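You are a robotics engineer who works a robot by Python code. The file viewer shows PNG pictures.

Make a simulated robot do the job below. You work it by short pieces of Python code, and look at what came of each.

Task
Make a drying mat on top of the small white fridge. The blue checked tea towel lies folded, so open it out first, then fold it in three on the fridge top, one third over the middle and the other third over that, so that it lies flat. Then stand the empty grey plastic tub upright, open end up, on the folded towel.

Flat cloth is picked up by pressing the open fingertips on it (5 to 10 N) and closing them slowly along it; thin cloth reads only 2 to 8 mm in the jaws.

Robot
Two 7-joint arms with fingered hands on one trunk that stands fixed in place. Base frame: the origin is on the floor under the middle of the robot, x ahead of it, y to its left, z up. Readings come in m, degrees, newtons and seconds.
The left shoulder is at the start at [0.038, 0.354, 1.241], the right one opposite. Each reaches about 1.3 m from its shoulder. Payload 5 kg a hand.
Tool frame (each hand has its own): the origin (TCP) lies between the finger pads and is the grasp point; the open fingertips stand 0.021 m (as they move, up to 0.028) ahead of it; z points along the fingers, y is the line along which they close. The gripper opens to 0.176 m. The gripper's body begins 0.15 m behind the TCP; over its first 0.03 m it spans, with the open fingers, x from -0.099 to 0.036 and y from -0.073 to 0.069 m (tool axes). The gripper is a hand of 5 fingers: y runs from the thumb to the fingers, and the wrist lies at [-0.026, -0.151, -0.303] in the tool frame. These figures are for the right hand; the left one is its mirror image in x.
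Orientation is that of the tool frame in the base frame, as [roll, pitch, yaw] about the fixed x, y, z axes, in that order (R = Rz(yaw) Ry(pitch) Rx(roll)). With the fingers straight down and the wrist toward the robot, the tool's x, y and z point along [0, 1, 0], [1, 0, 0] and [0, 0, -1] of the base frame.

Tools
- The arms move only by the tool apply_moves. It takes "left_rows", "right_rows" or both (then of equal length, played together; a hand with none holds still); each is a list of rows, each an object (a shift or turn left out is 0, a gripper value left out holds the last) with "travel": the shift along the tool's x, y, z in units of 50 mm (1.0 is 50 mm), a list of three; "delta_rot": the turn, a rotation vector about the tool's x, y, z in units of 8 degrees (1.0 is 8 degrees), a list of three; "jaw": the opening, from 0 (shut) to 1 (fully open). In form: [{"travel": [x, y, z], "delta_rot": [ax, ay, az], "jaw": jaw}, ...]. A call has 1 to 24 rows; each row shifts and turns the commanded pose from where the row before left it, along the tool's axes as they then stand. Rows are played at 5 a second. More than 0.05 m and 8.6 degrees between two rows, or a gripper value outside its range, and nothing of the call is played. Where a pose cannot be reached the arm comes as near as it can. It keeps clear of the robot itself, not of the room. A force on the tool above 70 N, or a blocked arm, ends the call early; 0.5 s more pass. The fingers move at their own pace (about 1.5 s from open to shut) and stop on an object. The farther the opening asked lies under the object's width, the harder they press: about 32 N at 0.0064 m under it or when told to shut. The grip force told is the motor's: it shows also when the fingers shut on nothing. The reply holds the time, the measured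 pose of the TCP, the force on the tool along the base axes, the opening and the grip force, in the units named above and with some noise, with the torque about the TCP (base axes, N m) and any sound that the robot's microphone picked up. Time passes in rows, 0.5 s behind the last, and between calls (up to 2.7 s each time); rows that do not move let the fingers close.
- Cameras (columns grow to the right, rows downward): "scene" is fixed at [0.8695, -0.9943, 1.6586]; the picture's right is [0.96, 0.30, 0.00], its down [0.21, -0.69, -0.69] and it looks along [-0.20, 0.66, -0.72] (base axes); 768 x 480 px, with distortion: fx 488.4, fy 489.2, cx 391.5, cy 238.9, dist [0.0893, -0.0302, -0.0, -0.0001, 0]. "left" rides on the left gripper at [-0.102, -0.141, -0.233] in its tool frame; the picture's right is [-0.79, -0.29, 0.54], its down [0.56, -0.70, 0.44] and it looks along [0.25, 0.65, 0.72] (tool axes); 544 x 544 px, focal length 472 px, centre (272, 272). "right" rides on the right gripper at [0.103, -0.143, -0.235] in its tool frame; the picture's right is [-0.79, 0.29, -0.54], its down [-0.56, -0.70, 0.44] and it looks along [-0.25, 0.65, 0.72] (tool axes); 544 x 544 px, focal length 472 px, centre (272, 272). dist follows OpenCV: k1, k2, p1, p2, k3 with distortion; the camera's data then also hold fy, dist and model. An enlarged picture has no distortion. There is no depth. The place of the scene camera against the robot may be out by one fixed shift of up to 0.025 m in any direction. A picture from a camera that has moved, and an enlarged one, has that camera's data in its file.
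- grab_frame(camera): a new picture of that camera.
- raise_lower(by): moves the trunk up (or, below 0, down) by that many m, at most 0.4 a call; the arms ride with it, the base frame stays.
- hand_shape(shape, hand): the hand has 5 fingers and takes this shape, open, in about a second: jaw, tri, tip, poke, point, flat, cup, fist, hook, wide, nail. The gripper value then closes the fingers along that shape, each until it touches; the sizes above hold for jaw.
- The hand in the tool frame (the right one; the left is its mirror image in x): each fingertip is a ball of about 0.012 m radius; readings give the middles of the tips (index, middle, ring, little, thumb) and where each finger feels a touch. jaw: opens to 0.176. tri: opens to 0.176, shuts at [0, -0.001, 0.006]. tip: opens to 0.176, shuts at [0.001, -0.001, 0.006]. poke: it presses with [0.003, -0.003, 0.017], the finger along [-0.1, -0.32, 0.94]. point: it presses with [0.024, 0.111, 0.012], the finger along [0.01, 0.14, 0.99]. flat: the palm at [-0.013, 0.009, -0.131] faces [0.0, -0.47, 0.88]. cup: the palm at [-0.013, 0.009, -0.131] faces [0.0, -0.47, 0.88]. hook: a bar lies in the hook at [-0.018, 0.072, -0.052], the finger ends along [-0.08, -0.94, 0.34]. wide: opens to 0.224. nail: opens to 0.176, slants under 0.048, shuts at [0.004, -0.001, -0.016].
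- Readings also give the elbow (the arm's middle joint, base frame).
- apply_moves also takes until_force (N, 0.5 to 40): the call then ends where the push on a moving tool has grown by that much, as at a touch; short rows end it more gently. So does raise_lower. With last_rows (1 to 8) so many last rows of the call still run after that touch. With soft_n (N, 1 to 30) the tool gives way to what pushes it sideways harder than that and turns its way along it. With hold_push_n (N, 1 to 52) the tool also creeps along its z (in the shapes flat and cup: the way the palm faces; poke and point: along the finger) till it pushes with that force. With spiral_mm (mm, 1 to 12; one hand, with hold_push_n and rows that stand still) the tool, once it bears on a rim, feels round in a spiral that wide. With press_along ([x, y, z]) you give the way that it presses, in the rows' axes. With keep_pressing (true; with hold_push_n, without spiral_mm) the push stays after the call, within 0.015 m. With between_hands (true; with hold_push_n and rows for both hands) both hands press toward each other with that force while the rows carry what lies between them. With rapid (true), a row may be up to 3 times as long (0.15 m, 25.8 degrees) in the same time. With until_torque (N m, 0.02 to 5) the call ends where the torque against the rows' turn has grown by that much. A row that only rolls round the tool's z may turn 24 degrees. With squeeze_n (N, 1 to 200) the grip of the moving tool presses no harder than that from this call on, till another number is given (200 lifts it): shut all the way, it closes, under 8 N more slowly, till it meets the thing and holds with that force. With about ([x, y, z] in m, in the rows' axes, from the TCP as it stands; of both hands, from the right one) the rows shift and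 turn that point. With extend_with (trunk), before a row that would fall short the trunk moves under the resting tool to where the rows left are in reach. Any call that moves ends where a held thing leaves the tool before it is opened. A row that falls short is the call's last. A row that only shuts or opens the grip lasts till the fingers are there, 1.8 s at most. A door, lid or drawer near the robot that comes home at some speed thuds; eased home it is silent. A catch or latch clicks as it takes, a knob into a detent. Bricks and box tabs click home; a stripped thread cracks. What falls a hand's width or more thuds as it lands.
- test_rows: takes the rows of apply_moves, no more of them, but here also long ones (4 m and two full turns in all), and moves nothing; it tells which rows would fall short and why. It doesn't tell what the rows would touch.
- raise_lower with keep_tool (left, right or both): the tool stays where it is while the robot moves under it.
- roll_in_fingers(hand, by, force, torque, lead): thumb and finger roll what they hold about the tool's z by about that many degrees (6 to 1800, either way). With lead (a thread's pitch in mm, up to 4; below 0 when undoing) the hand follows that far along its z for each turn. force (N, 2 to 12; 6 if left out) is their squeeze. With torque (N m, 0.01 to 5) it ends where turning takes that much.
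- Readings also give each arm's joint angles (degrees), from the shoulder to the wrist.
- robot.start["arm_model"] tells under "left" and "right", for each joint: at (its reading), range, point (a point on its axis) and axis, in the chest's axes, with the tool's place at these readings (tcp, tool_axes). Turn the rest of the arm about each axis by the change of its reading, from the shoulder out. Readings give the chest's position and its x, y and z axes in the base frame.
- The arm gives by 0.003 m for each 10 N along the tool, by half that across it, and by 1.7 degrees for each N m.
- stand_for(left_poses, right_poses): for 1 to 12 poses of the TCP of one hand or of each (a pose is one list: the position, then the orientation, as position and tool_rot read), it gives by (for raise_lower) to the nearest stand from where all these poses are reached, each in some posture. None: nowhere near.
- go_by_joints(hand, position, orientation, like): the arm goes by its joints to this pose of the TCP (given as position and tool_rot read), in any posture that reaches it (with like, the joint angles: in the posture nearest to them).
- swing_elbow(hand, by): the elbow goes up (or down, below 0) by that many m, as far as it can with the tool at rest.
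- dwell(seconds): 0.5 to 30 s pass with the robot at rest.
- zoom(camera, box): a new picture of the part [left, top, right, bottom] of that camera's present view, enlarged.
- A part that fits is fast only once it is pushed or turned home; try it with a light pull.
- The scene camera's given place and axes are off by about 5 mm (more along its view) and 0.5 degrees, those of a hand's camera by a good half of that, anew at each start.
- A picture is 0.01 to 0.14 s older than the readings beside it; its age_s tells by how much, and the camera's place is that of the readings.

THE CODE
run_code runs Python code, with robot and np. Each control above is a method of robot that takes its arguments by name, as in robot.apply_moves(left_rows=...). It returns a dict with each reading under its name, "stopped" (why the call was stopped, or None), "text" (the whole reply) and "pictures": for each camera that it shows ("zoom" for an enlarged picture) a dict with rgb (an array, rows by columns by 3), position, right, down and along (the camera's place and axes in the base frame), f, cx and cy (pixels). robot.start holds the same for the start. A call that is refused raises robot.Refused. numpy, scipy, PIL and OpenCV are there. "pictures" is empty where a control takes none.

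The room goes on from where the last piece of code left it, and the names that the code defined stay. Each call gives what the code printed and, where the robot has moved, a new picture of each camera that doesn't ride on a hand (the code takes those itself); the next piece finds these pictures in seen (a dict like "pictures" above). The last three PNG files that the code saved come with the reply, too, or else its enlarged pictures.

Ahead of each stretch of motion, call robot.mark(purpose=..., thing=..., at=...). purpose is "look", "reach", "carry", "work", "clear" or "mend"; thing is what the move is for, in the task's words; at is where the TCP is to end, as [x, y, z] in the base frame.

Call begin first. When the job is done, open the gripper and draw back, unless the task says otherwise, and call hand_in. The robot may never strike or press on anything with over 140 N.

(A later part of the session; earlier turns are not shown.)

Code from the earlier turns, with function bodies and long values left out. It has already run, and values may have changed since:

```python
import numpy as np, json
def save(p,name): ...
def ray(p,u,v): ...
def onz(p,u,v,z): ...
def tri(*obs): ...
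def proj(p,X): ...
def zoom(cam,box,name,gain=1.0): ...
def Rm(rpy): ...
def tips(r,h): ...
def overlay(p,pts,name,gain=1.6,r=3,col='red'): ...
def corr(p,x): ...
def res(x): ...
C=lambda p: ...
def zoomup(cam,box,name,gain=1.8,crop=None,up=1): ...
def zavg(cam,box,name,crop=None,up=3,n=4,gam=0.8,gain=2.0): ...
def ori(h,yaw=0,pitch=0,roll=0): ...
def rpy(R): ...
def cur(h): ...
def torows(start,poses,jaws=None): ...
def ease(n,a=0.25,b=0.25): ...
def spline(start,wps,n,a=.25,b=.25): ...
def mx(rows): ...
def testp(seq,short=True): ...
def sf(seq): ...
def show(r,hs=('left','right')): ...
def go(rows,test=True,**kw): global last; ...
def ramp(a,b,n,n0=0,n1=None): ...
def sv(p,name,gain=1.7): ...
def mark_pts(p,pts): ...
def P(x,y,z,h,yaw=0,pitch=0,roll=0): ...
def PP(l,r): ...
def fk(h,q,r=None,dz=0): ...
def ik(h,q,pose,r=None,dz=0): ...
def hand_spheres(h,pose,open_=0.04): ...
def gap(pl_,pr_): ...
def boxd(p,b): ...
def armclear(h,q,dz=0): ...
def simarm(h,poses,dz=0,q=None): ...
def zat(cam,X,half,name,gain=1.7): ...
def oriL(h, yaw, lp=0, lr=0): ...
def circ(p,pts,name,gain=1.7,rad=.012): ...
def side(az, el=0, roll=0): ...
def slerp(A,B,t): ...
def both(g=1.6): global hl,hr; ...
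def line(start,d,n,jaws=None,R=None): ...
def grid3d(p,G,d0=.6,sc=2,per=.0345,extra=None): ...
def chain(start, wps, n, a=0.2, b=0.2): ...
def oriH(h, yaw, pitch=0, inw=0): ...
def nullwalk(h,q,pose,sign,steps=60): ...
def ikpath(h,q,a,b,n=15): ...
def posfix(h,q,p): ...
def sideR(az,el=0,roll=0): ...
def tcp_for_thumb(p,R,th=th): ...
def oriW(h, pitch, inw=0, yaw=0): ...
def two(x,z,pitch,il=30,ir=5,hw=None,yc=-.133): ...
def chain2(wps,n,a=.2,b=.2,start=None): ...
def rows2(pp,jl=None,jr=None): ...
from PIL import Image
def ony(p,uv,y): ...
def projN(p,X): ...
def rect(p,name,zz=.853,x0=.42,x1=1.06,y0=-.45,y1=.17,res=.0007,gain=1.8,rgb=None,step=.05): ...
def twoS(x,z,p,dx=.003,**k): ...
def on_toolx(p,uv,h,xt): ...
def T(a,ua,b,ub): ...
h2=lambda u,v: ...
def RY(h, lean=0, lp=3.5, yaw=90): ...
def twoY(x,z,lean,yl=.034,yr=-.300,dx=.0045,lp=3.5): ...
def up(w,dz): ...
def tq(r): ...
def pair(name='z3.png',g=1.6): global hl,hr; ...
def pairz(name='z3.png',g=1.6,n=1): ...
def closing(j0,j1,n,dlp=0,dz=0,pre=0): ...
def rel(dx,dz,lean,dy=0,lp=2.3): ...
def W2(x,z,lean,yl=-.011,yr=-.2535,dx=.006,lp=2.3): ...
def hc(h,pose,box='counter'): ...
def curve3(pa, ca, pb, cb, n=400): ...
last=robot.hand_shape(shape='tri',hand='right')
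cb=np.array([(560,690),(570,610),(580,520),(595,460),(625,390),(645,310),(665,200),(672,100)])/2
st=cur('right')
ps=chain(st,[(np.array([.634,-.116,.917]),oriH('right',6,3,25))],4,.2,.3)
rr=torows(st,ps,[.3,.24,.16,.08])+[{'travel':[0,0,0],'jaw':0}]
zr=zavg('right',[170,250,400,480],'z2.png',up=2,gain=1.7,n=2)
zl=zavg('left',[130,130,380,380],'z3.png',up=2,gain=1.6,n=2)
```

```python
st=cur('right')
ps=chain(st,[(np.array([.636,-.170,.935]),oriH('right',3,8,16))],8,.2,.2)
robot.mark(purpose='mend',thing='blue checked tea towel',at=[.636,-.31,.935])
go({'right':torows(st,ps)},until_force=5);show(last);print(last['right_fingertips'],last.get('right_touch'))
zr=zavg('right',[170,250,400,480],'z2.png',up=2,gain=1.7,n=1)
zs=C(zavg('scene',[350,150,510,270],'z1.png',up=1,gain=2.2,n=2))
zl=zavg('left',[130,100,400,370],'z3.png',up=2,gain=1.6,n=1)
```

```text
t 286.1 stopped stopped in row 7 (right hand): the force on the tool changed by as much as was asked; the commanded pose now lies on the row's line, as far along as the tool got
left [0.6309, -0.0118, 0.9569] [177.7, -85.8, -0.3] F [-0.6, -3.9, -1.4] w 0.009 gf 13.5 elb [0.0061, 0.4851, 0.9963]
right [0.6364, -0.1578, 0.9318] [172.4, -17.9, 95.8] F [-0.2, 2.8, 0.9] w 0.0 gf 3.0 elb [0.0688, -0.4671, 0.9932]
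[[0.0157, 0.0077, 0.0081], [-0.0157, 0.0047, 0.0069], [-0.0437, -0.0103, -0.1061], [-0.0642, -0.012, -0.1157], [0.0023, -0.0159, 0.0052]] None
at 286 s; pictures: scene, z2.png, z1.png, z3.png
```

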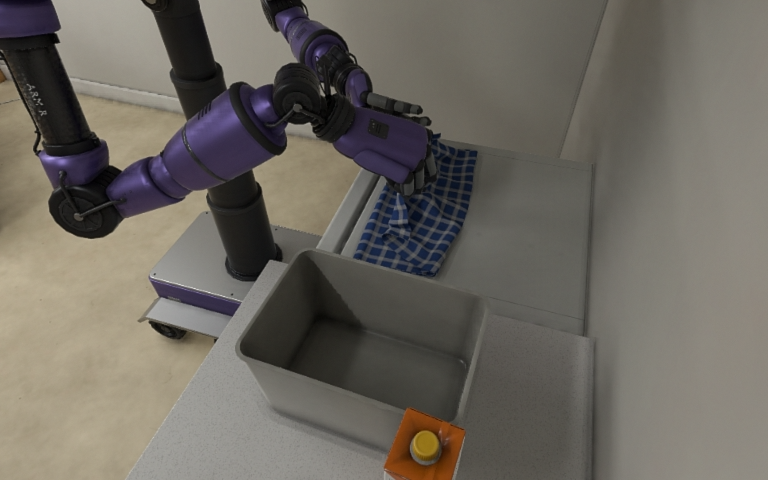

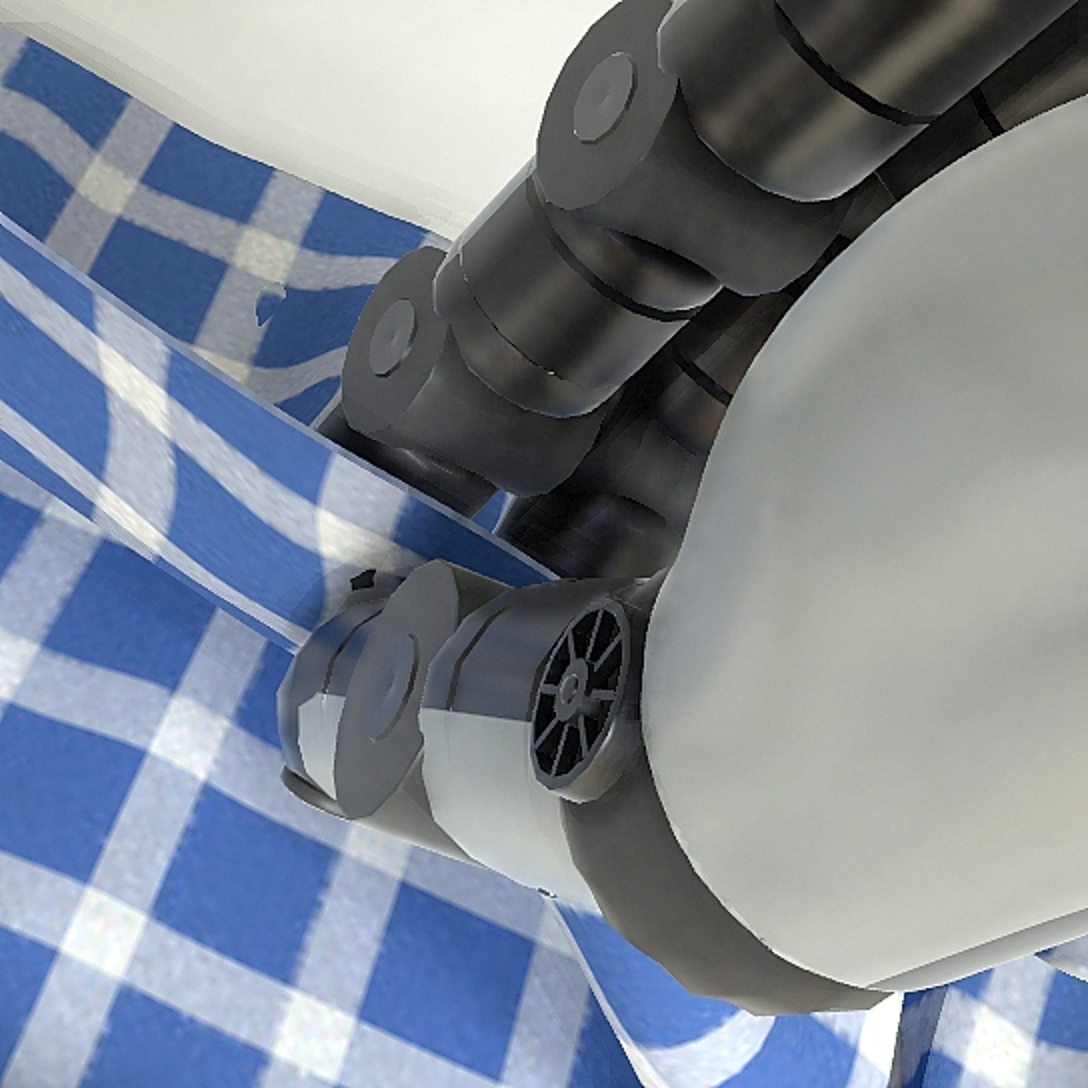

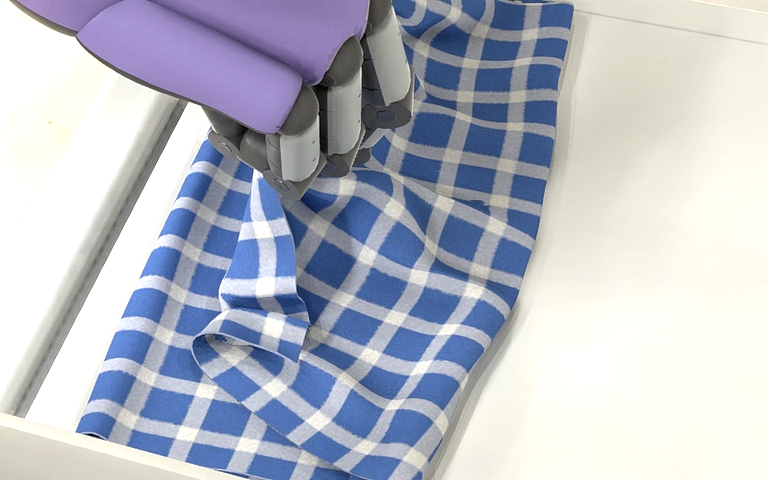

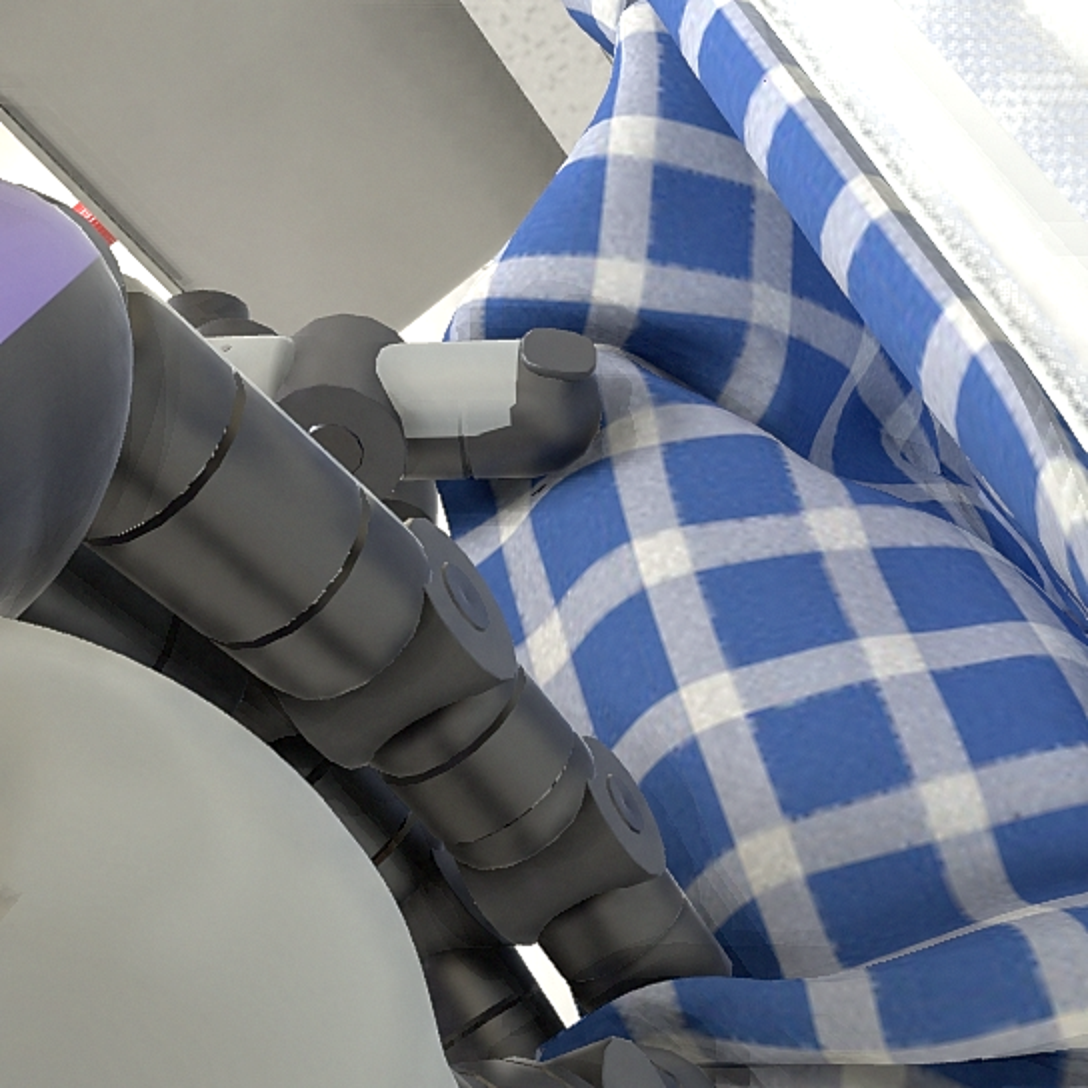

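```python
st=cur('right')
ps=chain(st,[(np.array([.636,-.205,.937]),oriH('right',2,10,10))],8,.15,.2)
rr=[{'travel':[0,0,0],'jaw':0}]*2+torows(st,ps)
go({'right':rr},until_force=3.5,squeeze_n=1);show(last);print(last['right_fingertips'],last['left_fingertips'])
zr=zavg('right',[170,250,400,480],'z2.png',up=2,gain=1.7,n=1)
zs=C(zavg('scene',[350,150,510,270],'z1.png',up=1,gain=2.2,n=2))
zl=zavg('left',[130,110,450,430],'z3.png',up=2,gain=1.6,n=1)
```

```text
t 288.2 stopped stopped in row 5 (right hand): the force on the tool changed by as much as was asked; the commanded pose now lies on the row's line, as far along as the tool got
left [0.6299, -0.0138, 0.9578] [175.7, -85.6, 1.3] F [-0.6, -3.4, -0.9] w 0.009 gf 14.0 elb [0.0052, 0.487, 0.9953]
right [0.6363, -0.1644, 0.9349] [172.1, -16.2, 95.1] F [0.0, 2.9, 0.3] w 0.0 gf 0.9 elb [0.0688, -0.4671, 0.9932]
[[0.0157, 0.0077, 0.0081], [-0.0155, 0.0056, 0.008], [-0.0441, -0.0123, -0.1005], [-0.0638, -0.0129, -0.1117], [0.0023, -0.0159, 0.0052]] [[-0.0107, 0.018, 0.0068], [0.0189, 0.0155, 0.0056], [0.0475, 0.0126, -0.0003], [0.0751, 0.016, -0.0206], [-0.001, -0.0076, 0.0015]]
at 288 s; pictures: scene, z2.png, z1.png, z3.png
```

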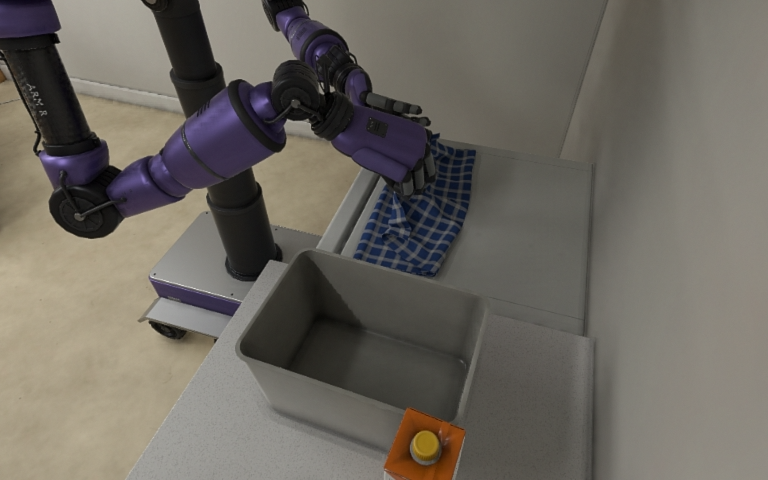

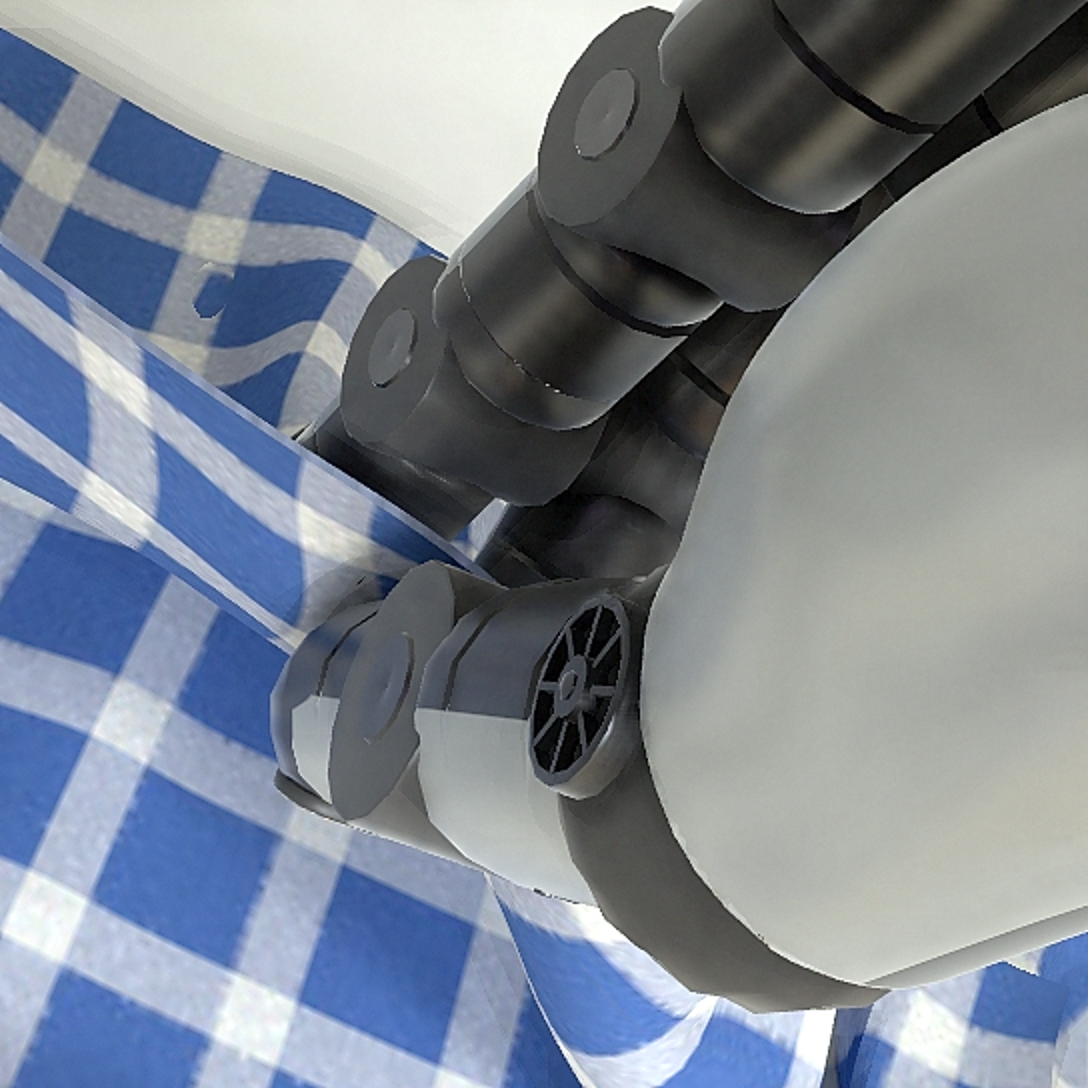

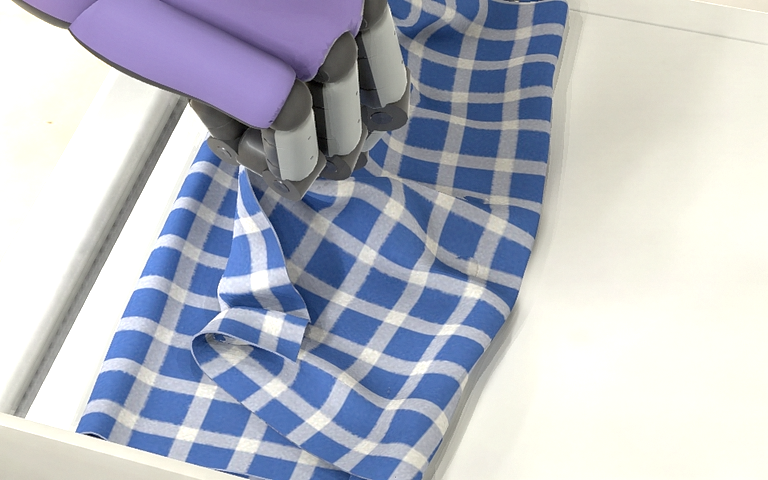

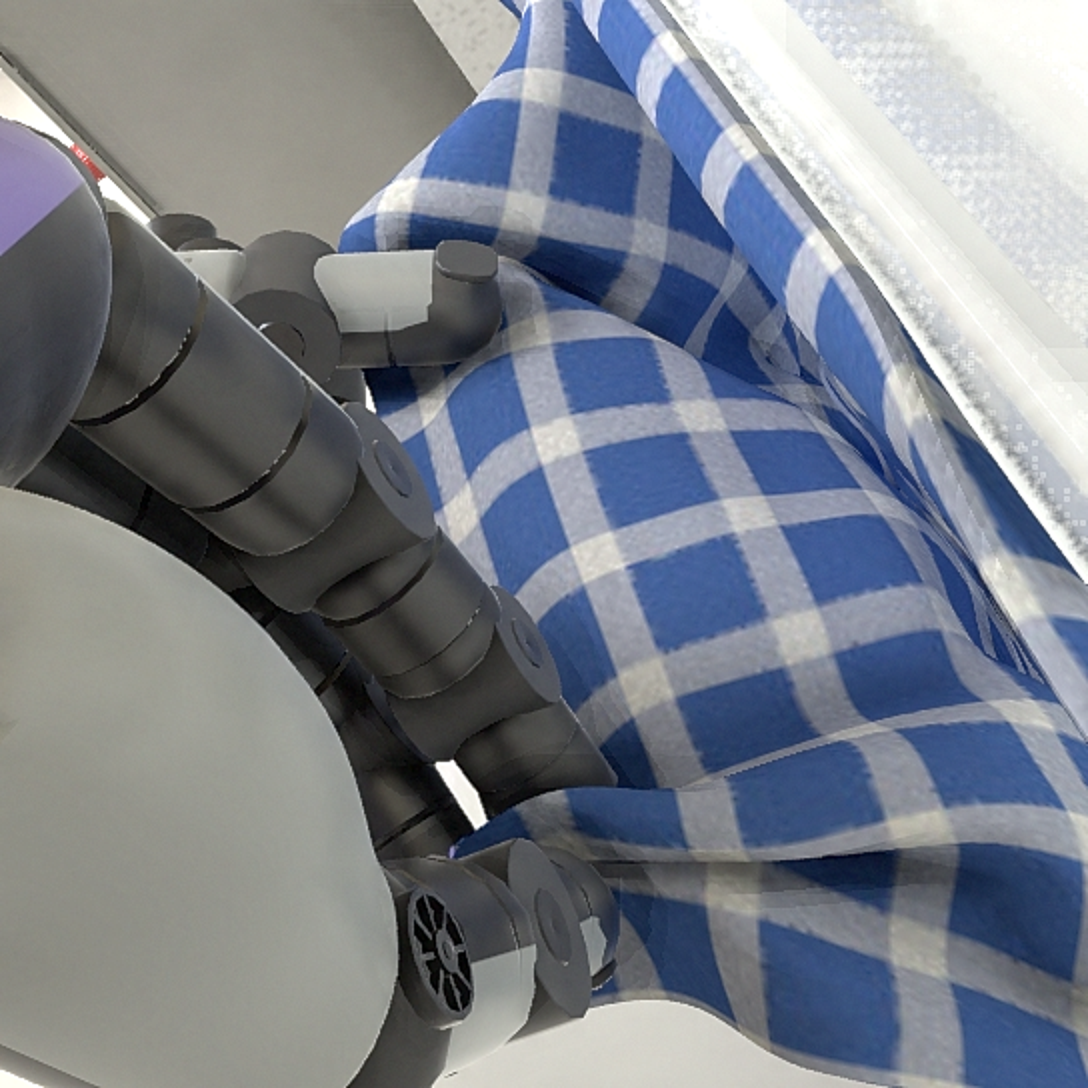

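```python
go({'left':[{'travel':[0,0,0],'jaw':0}]},test=False,squeeze_n=22)
st=cur('right')
ps=chain(st,[(np.array([.636,-.215,.937]),oriH('right',2,10,10))],8,.15,.2)
go({'right':torows(st,ps)},until_force=6);show(last);print(last['right_fingertips'],last['left_fingertips'])
zr=zavg('right',[170,250,400,480],'z2.png',up=2,gain=1.7,n=1)
zs=C(zavg('scene',[350,150,510,270],'z1.png',up=1,gain=2.2,n=2))
zl=zavg('left',[130,110,450,430],'z3.png',up=2,gain=1.6,n=1)
```

```text
t 291.8 stopped None
left [0.6296, -0.0161, 0.9587] [175.1, -85.6, 1.6] F [-0.5, -5.7, -0.6] w 0.0015 gf 21.9 elb [0.0114, 0.4895, 0.9951]
right [0.6358, -0.2138, 0.9353] [169.8, -10.4, 93.3] F [0.2, 4.8, 0.5] w 0.0 gf 1.2 elb [0.0549, -0.4941, 0.9992]
[[0.0157, 0.0077, 0.0081], [-0.0155, 0.0056, 0.008], [-0.0441, -0.0123, -0.1005], [-0.0638, -0.0129, -0.1117], [0.0023, -0.0159, 0.0052]] [[-0.0112, 0.0199, 0.0079], [0.0191, 0.0103, 0.0058], [0.0481, 0.0092, -0.0001], [0.0744, 0.0124, -0.0203], [-0.0009, -0.0052, 0.0018]]
at 292 s; pictures: scene, z2.png, z1.png, z3.png
```

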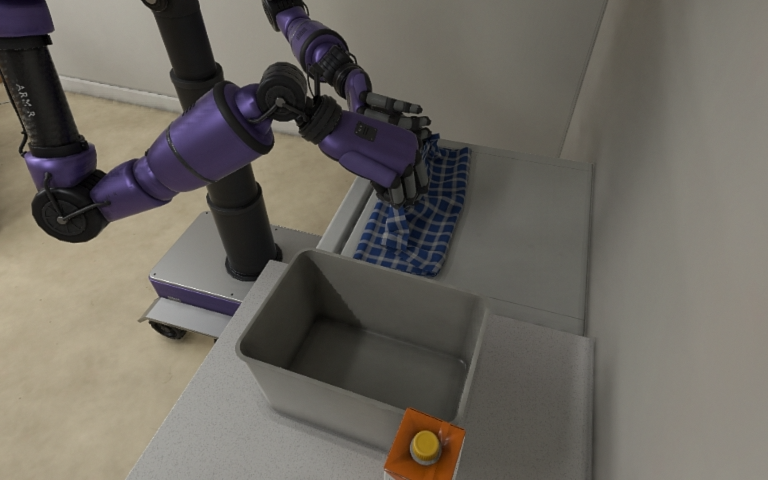

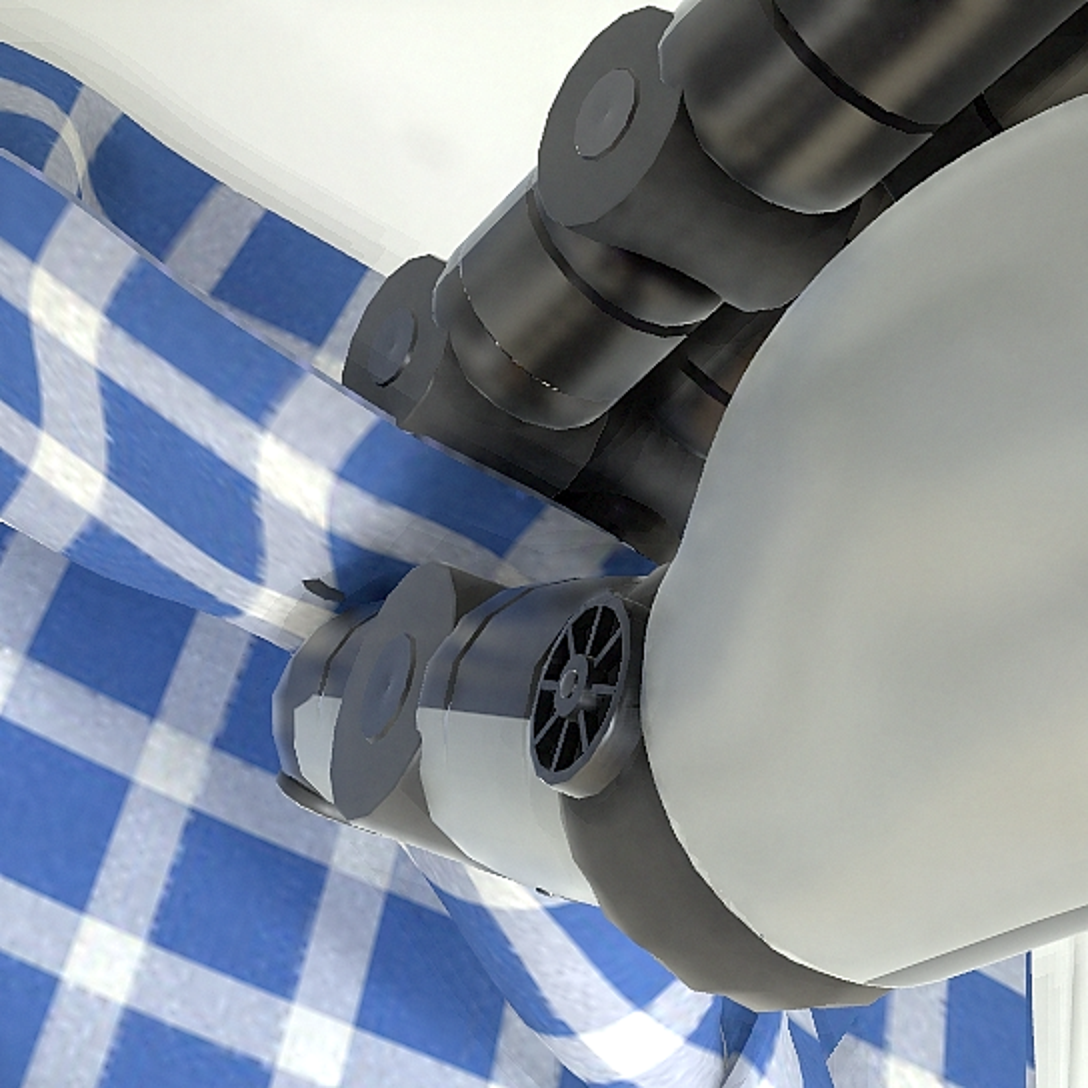

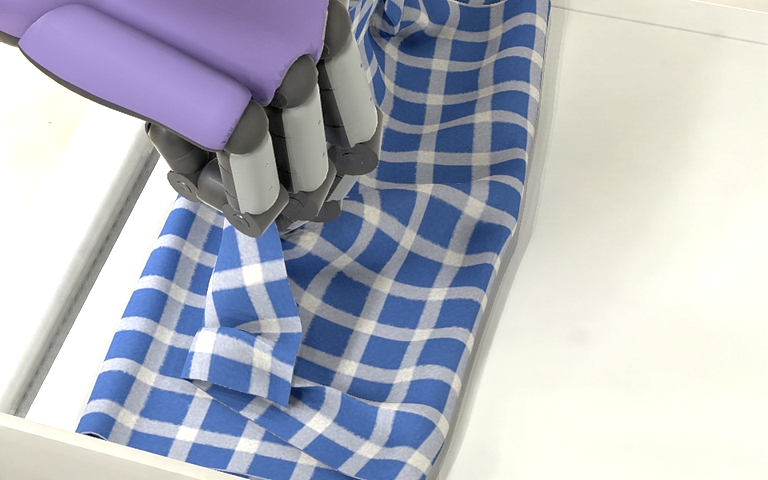

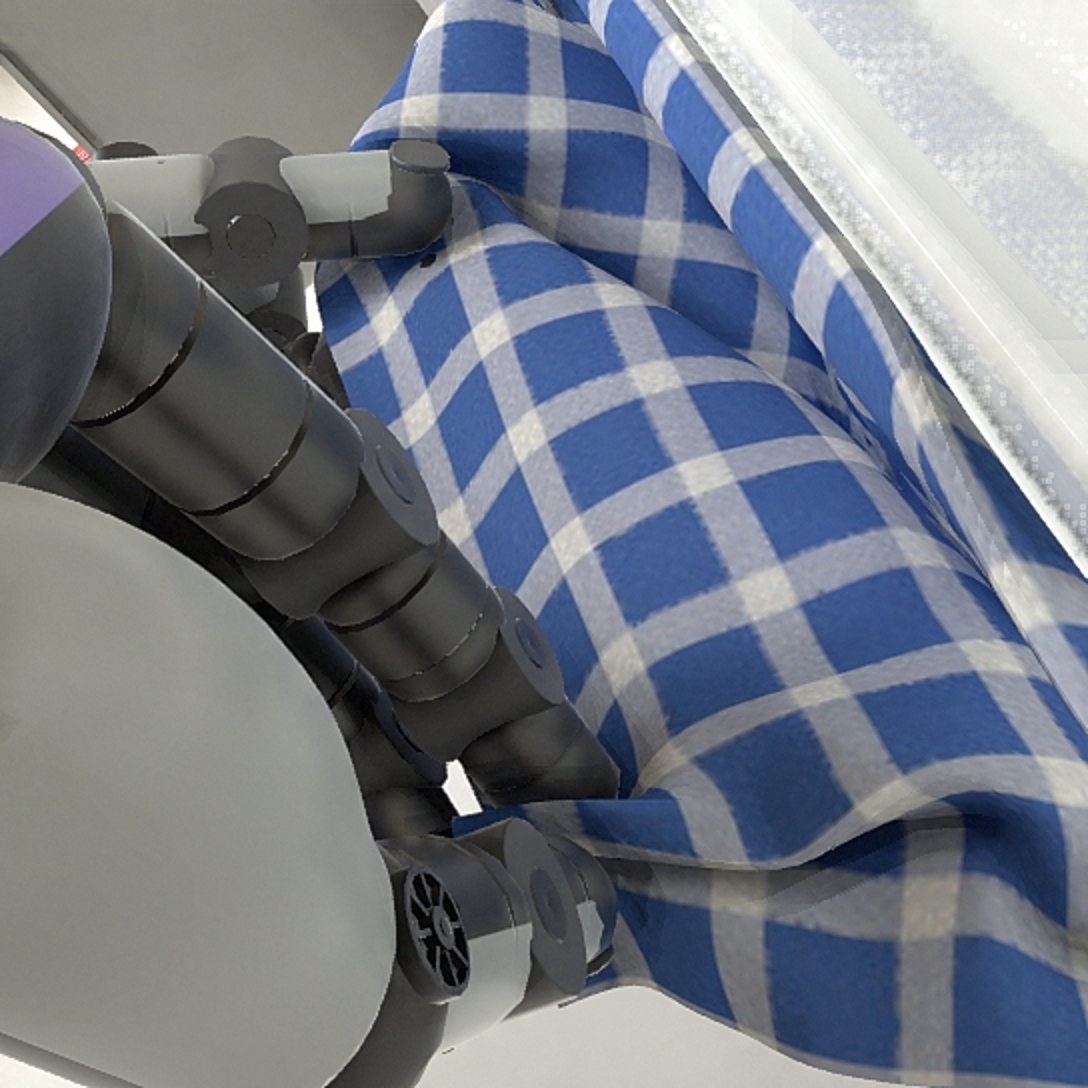

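```python
Rt=(np.array([.662,-.192,.955]),oriH('right',8,8,26))
go({'right':[{'travel':[0,.0,0],'jaw':0}]},test=False,squeeze_n=15)
Lt=(np.array([.617,-.012,.898]),RY('left',70,2.3))
pr_=chain(cur('right'),[Rt],8,.1,.4);pl_=chain(cur('left'),[(np.array([.628,-.009,.935]),RY('left',78,2.3)),Lt],8,.3,.3)
print([round(np.linalg.norm(a[0]-b[0]),3) for a,b in zip(pl_,pr_)],min(gap(a,b) for a,b in zip(pl_,pr_)))
go({'left':torows(cur('left'),pl_),'right':torows(cur('right'),pr_)});show(last)
zs=C(zavg('scene',[340,120,540,280],'z1.png',up=1,gain=2.2,n=2))
pair()
```

```text
[np.float64(0.198), np.float64(0.196), np.float64(0.195), np.float64(0.194), np.float64(0.192), np.float64(0.193), np.float64(0.194), np.float64(0.194)] 0.09621037207662496
t 294.8 stopped None
left [0.6163, -0.011, 0.9004] [177.0, -70.4, 1.2] F [0.0, -4.7, 2.4] w 0.0015 gf 21.9 elb [0.0501, 0.5163, 1.006]
right [0.6599, -0.1918, 0.9533] [171.2, -25.4, 102.1] F [0.0, 5.7, -2.1] w 0.0 gf 15.1 elb [0.0894, -0.5226, 1.0115]
at 296 s; pictures: scene, z1.png, z3.png
```

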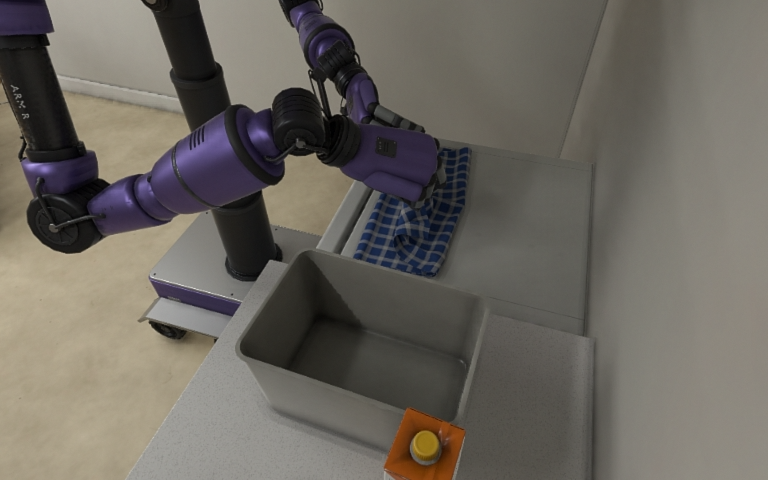

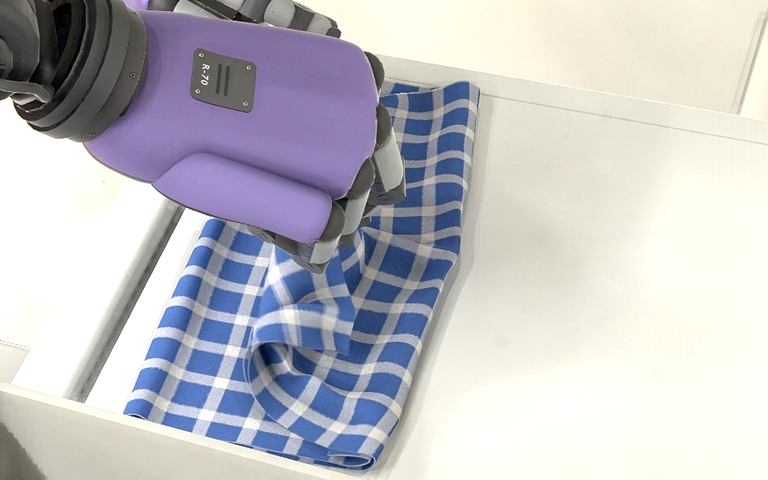

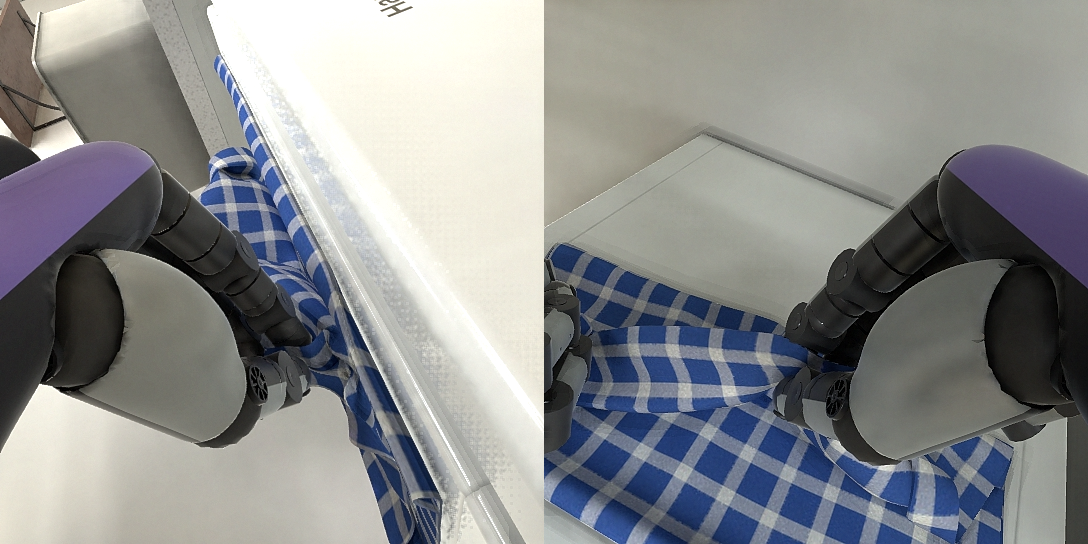

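```python
pair()
ps=zavg('scene',[230,60,470,210],'z1.png',up=1,n=4,gain=1.6)
print(ps['rgb'].shape)
s=robot.grab_frame(camera='scene')['pictures']['scene']
Image.fromarray(np.clip(s['rgb'].astype(float)*1.4,0,255).astype(np.uint8)).resize((1536,960),Image.BICUBIC).save('z2.png')
```

```text
(480, 768, 3)
at 296 s; pictures: z3.png, z1.png, z2.png
```

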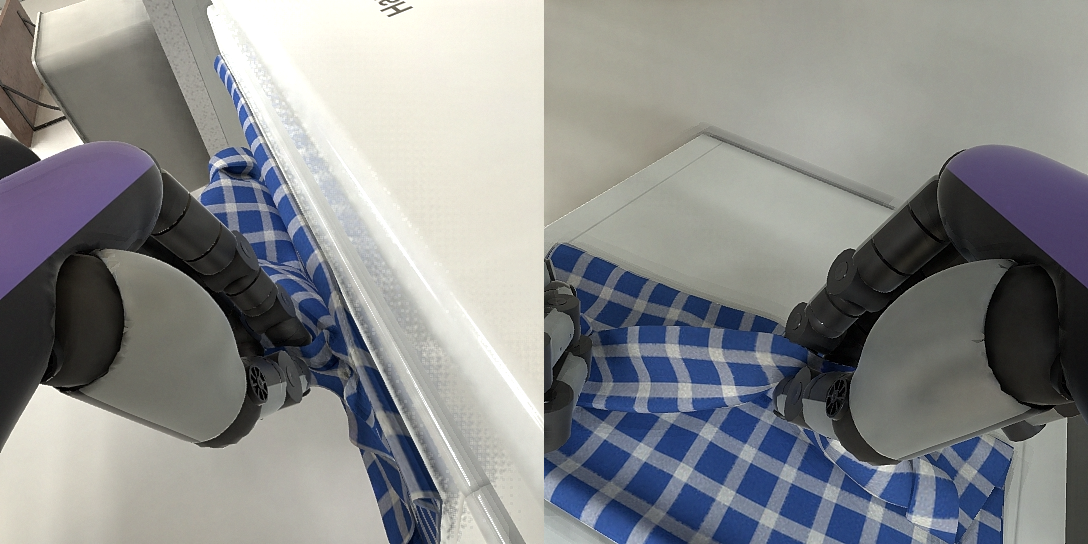

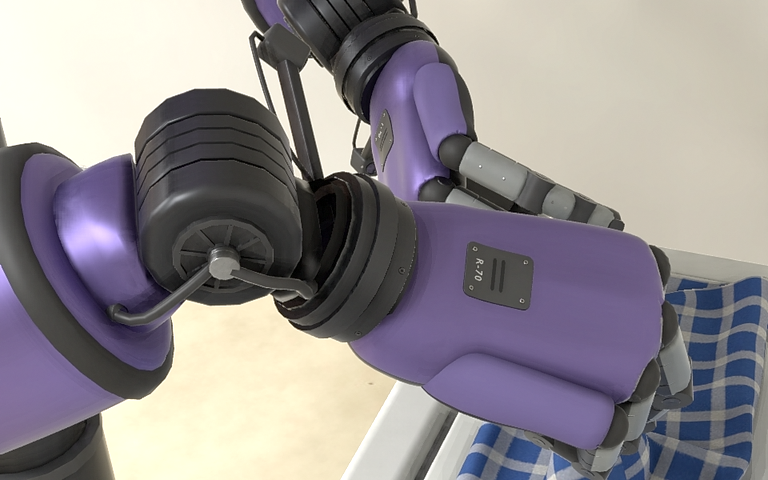

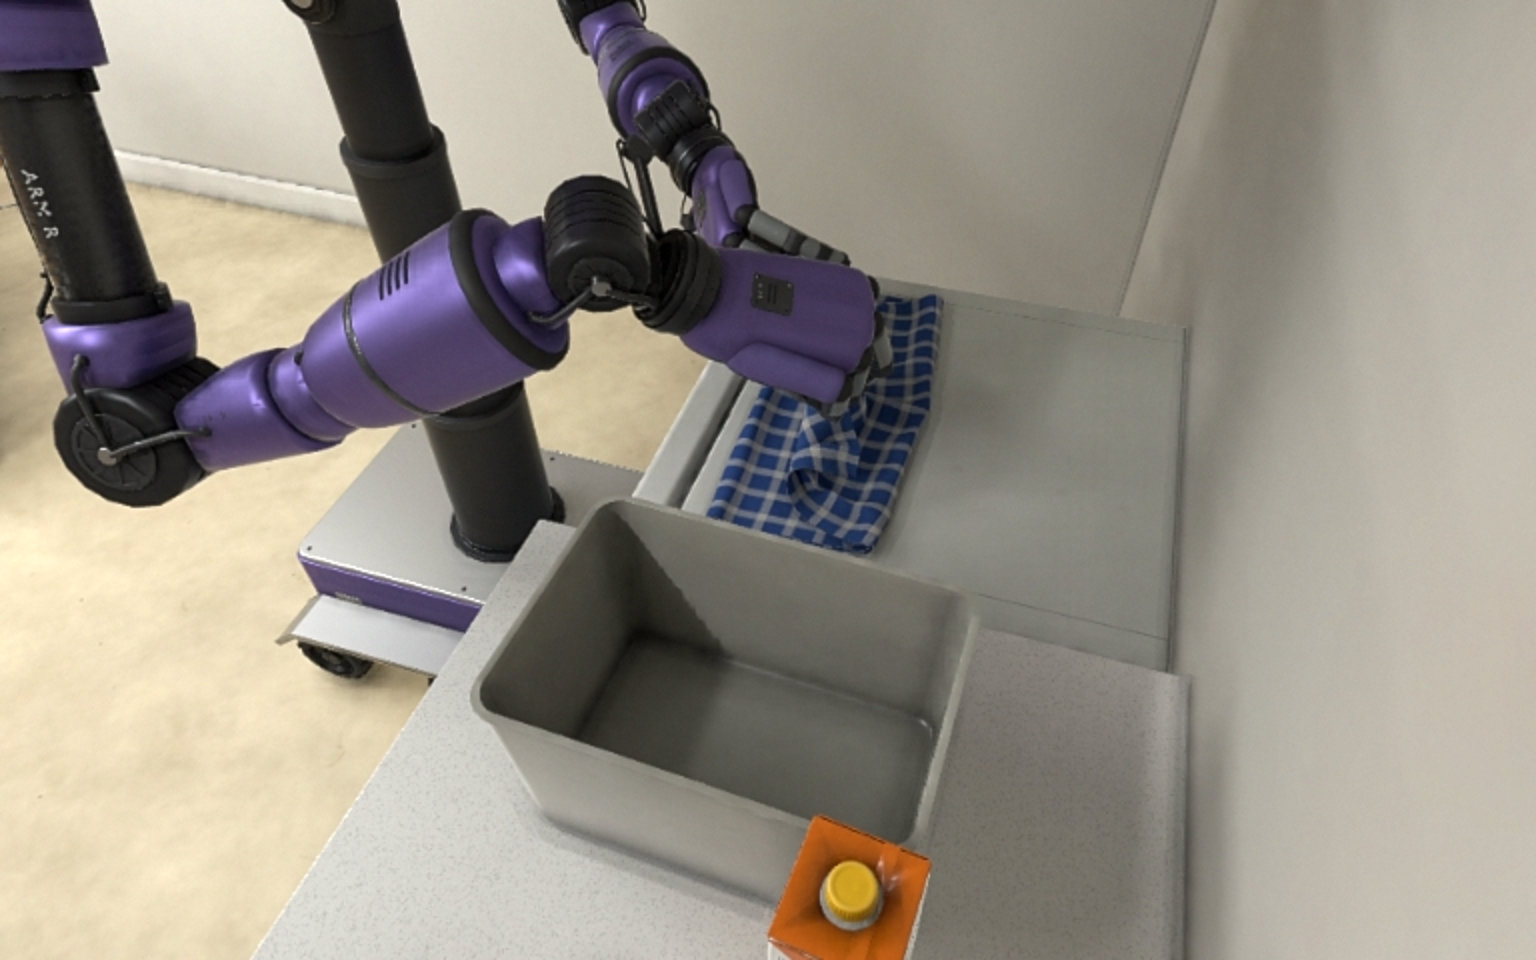

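```python
pr=zavg('right',[0,220,300,520],'z1.png',up=2,n=4,gain=1.7)
pr2=zavg('right',[230,300,474,544],'z2.png',up=2,n=4,gain=1.7)
pl=zavg('left',[170,130,480,440],'z3.png',up=2,n=4,gain=1.7)
```

```text
at 296 s; pictures: z1.png, z2.png, z3.png
```

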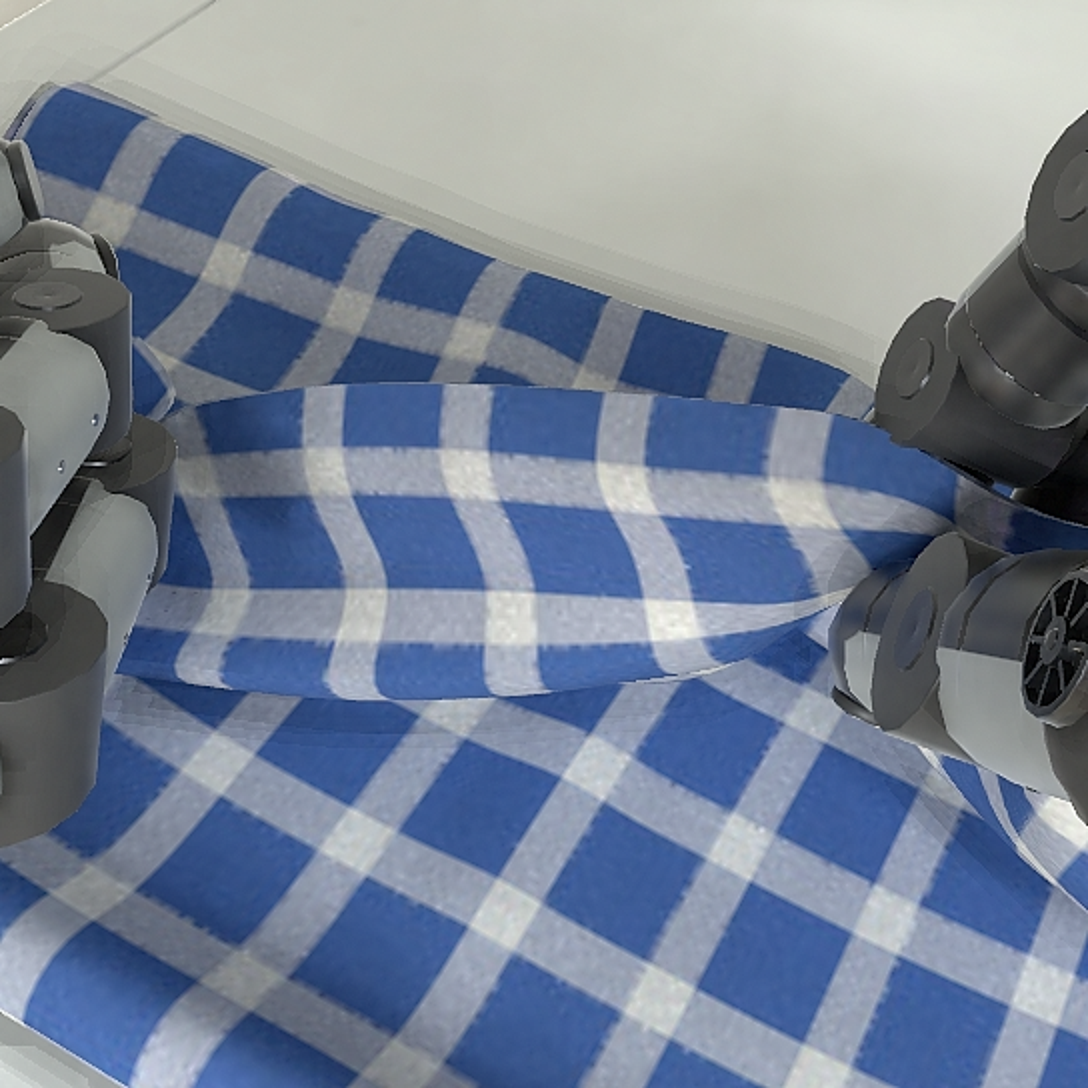

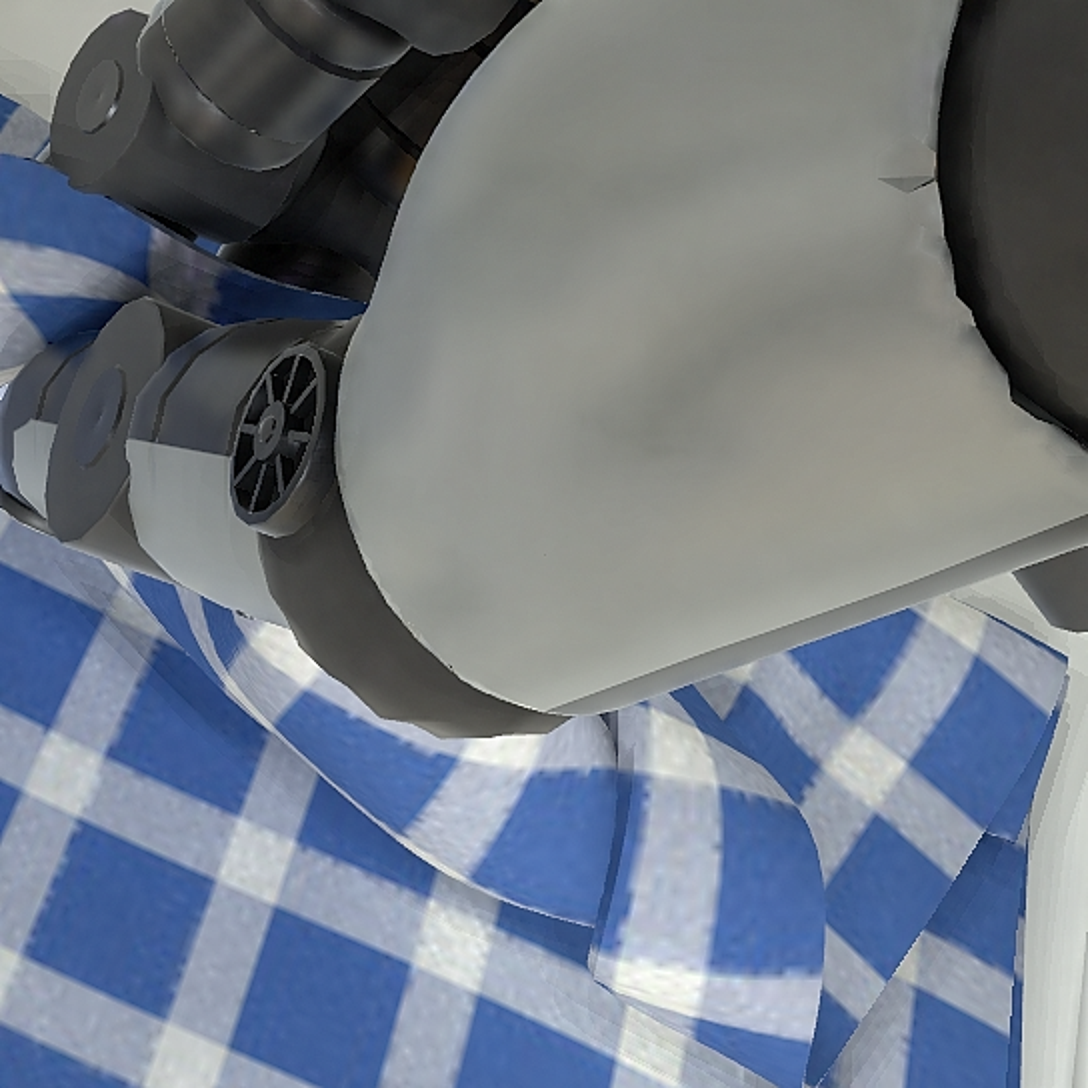

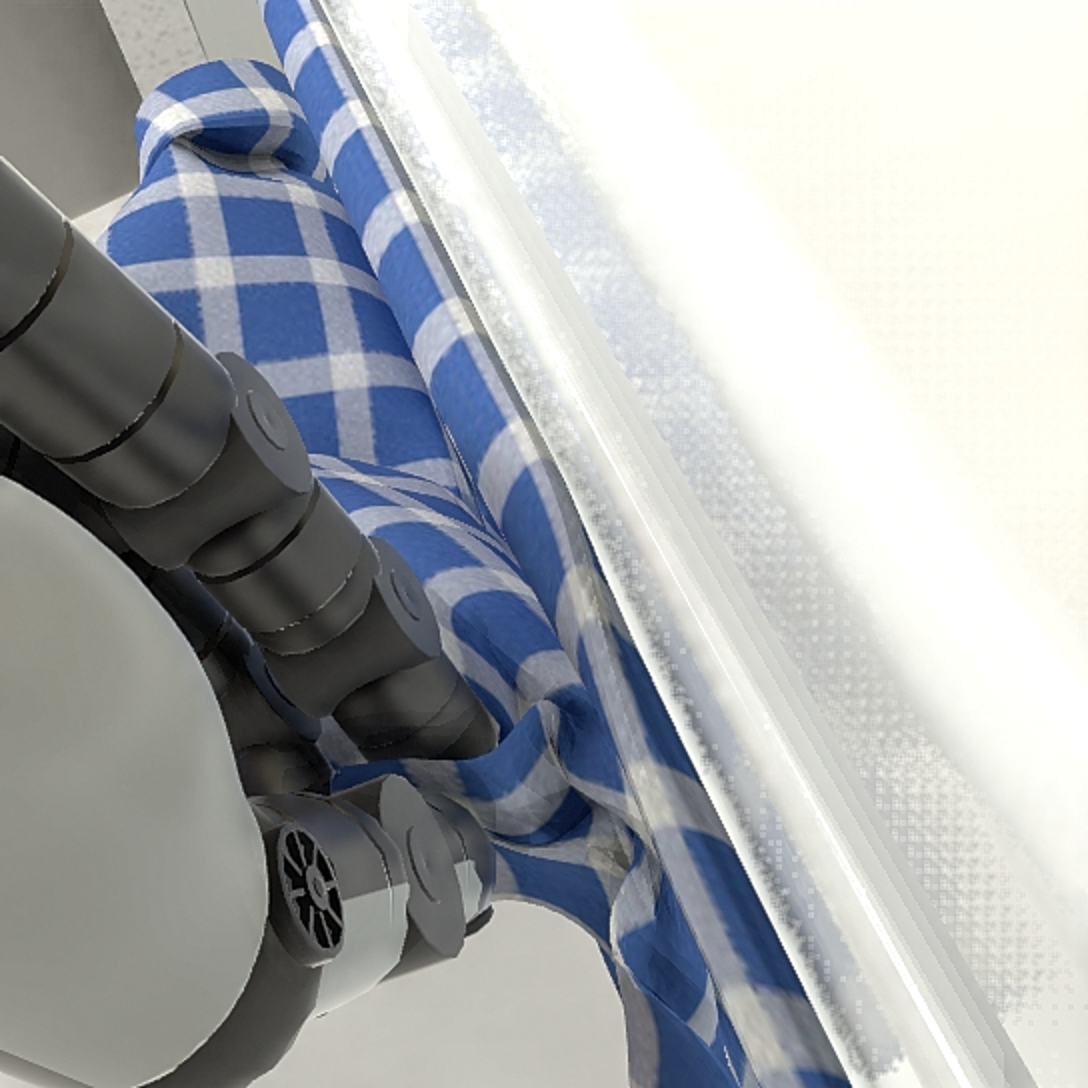

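```python
pL,RL=cur('left');pR=cur('right')
for yaw,pit,inw in [(10,3,25),(10,3,30),(15,5,25),(20,5,25),(5,5,30),(10,10,30)]:
    print(yaw,pit,inw,[round(gap((np.array([0.655,y,z]),oriH('left',yaw,pit,inw)),pR),3) for y,z in [(-0.03,1.03),(-0.07,1.0),(-0.07,0.94),(-0.09,0.94),(-0.11,0.95)]])
Rt=oriH('left',10,5,28)
w=[(pL+np.array([0,-0.007,0]),RL),(pL+np.array([-0.05,-0.007,0.035]),slerp(RL,Rt,0.05) if False else RL)]
```

```text
10 3 25 [np.float64(0.124), np.float64(0.076), np.float64(0.069), np.float64(0.049), np.float64(0.028)]
10 3 30 [np.float64(0.125), np.float64(0.076), np.float64(0.07), np.float64(0.05), np.float64(0.029)]
15 5 25 [np.float64(0.122), np.float64(0.073), np.float64(0.066), np.float64(0.046), np.float64(0.025)]
20 5 25 [np.float64(0.119), np.float64(0.07), np.float64(0.062), np.float64(0.043), np.float64(0.022)]
5 5 30 [np.float64(0.128), np.float64(0.08), np.float64(0.073), np.float64(0.053), np.float64(0.032)]
10 10 30 [np.float64(0.127), np.float64(0.078), np.float64(0.07), np.float64(0.05), np.float64(0.029)]
at 296 s; pictures: none, as the robot has not moved
```

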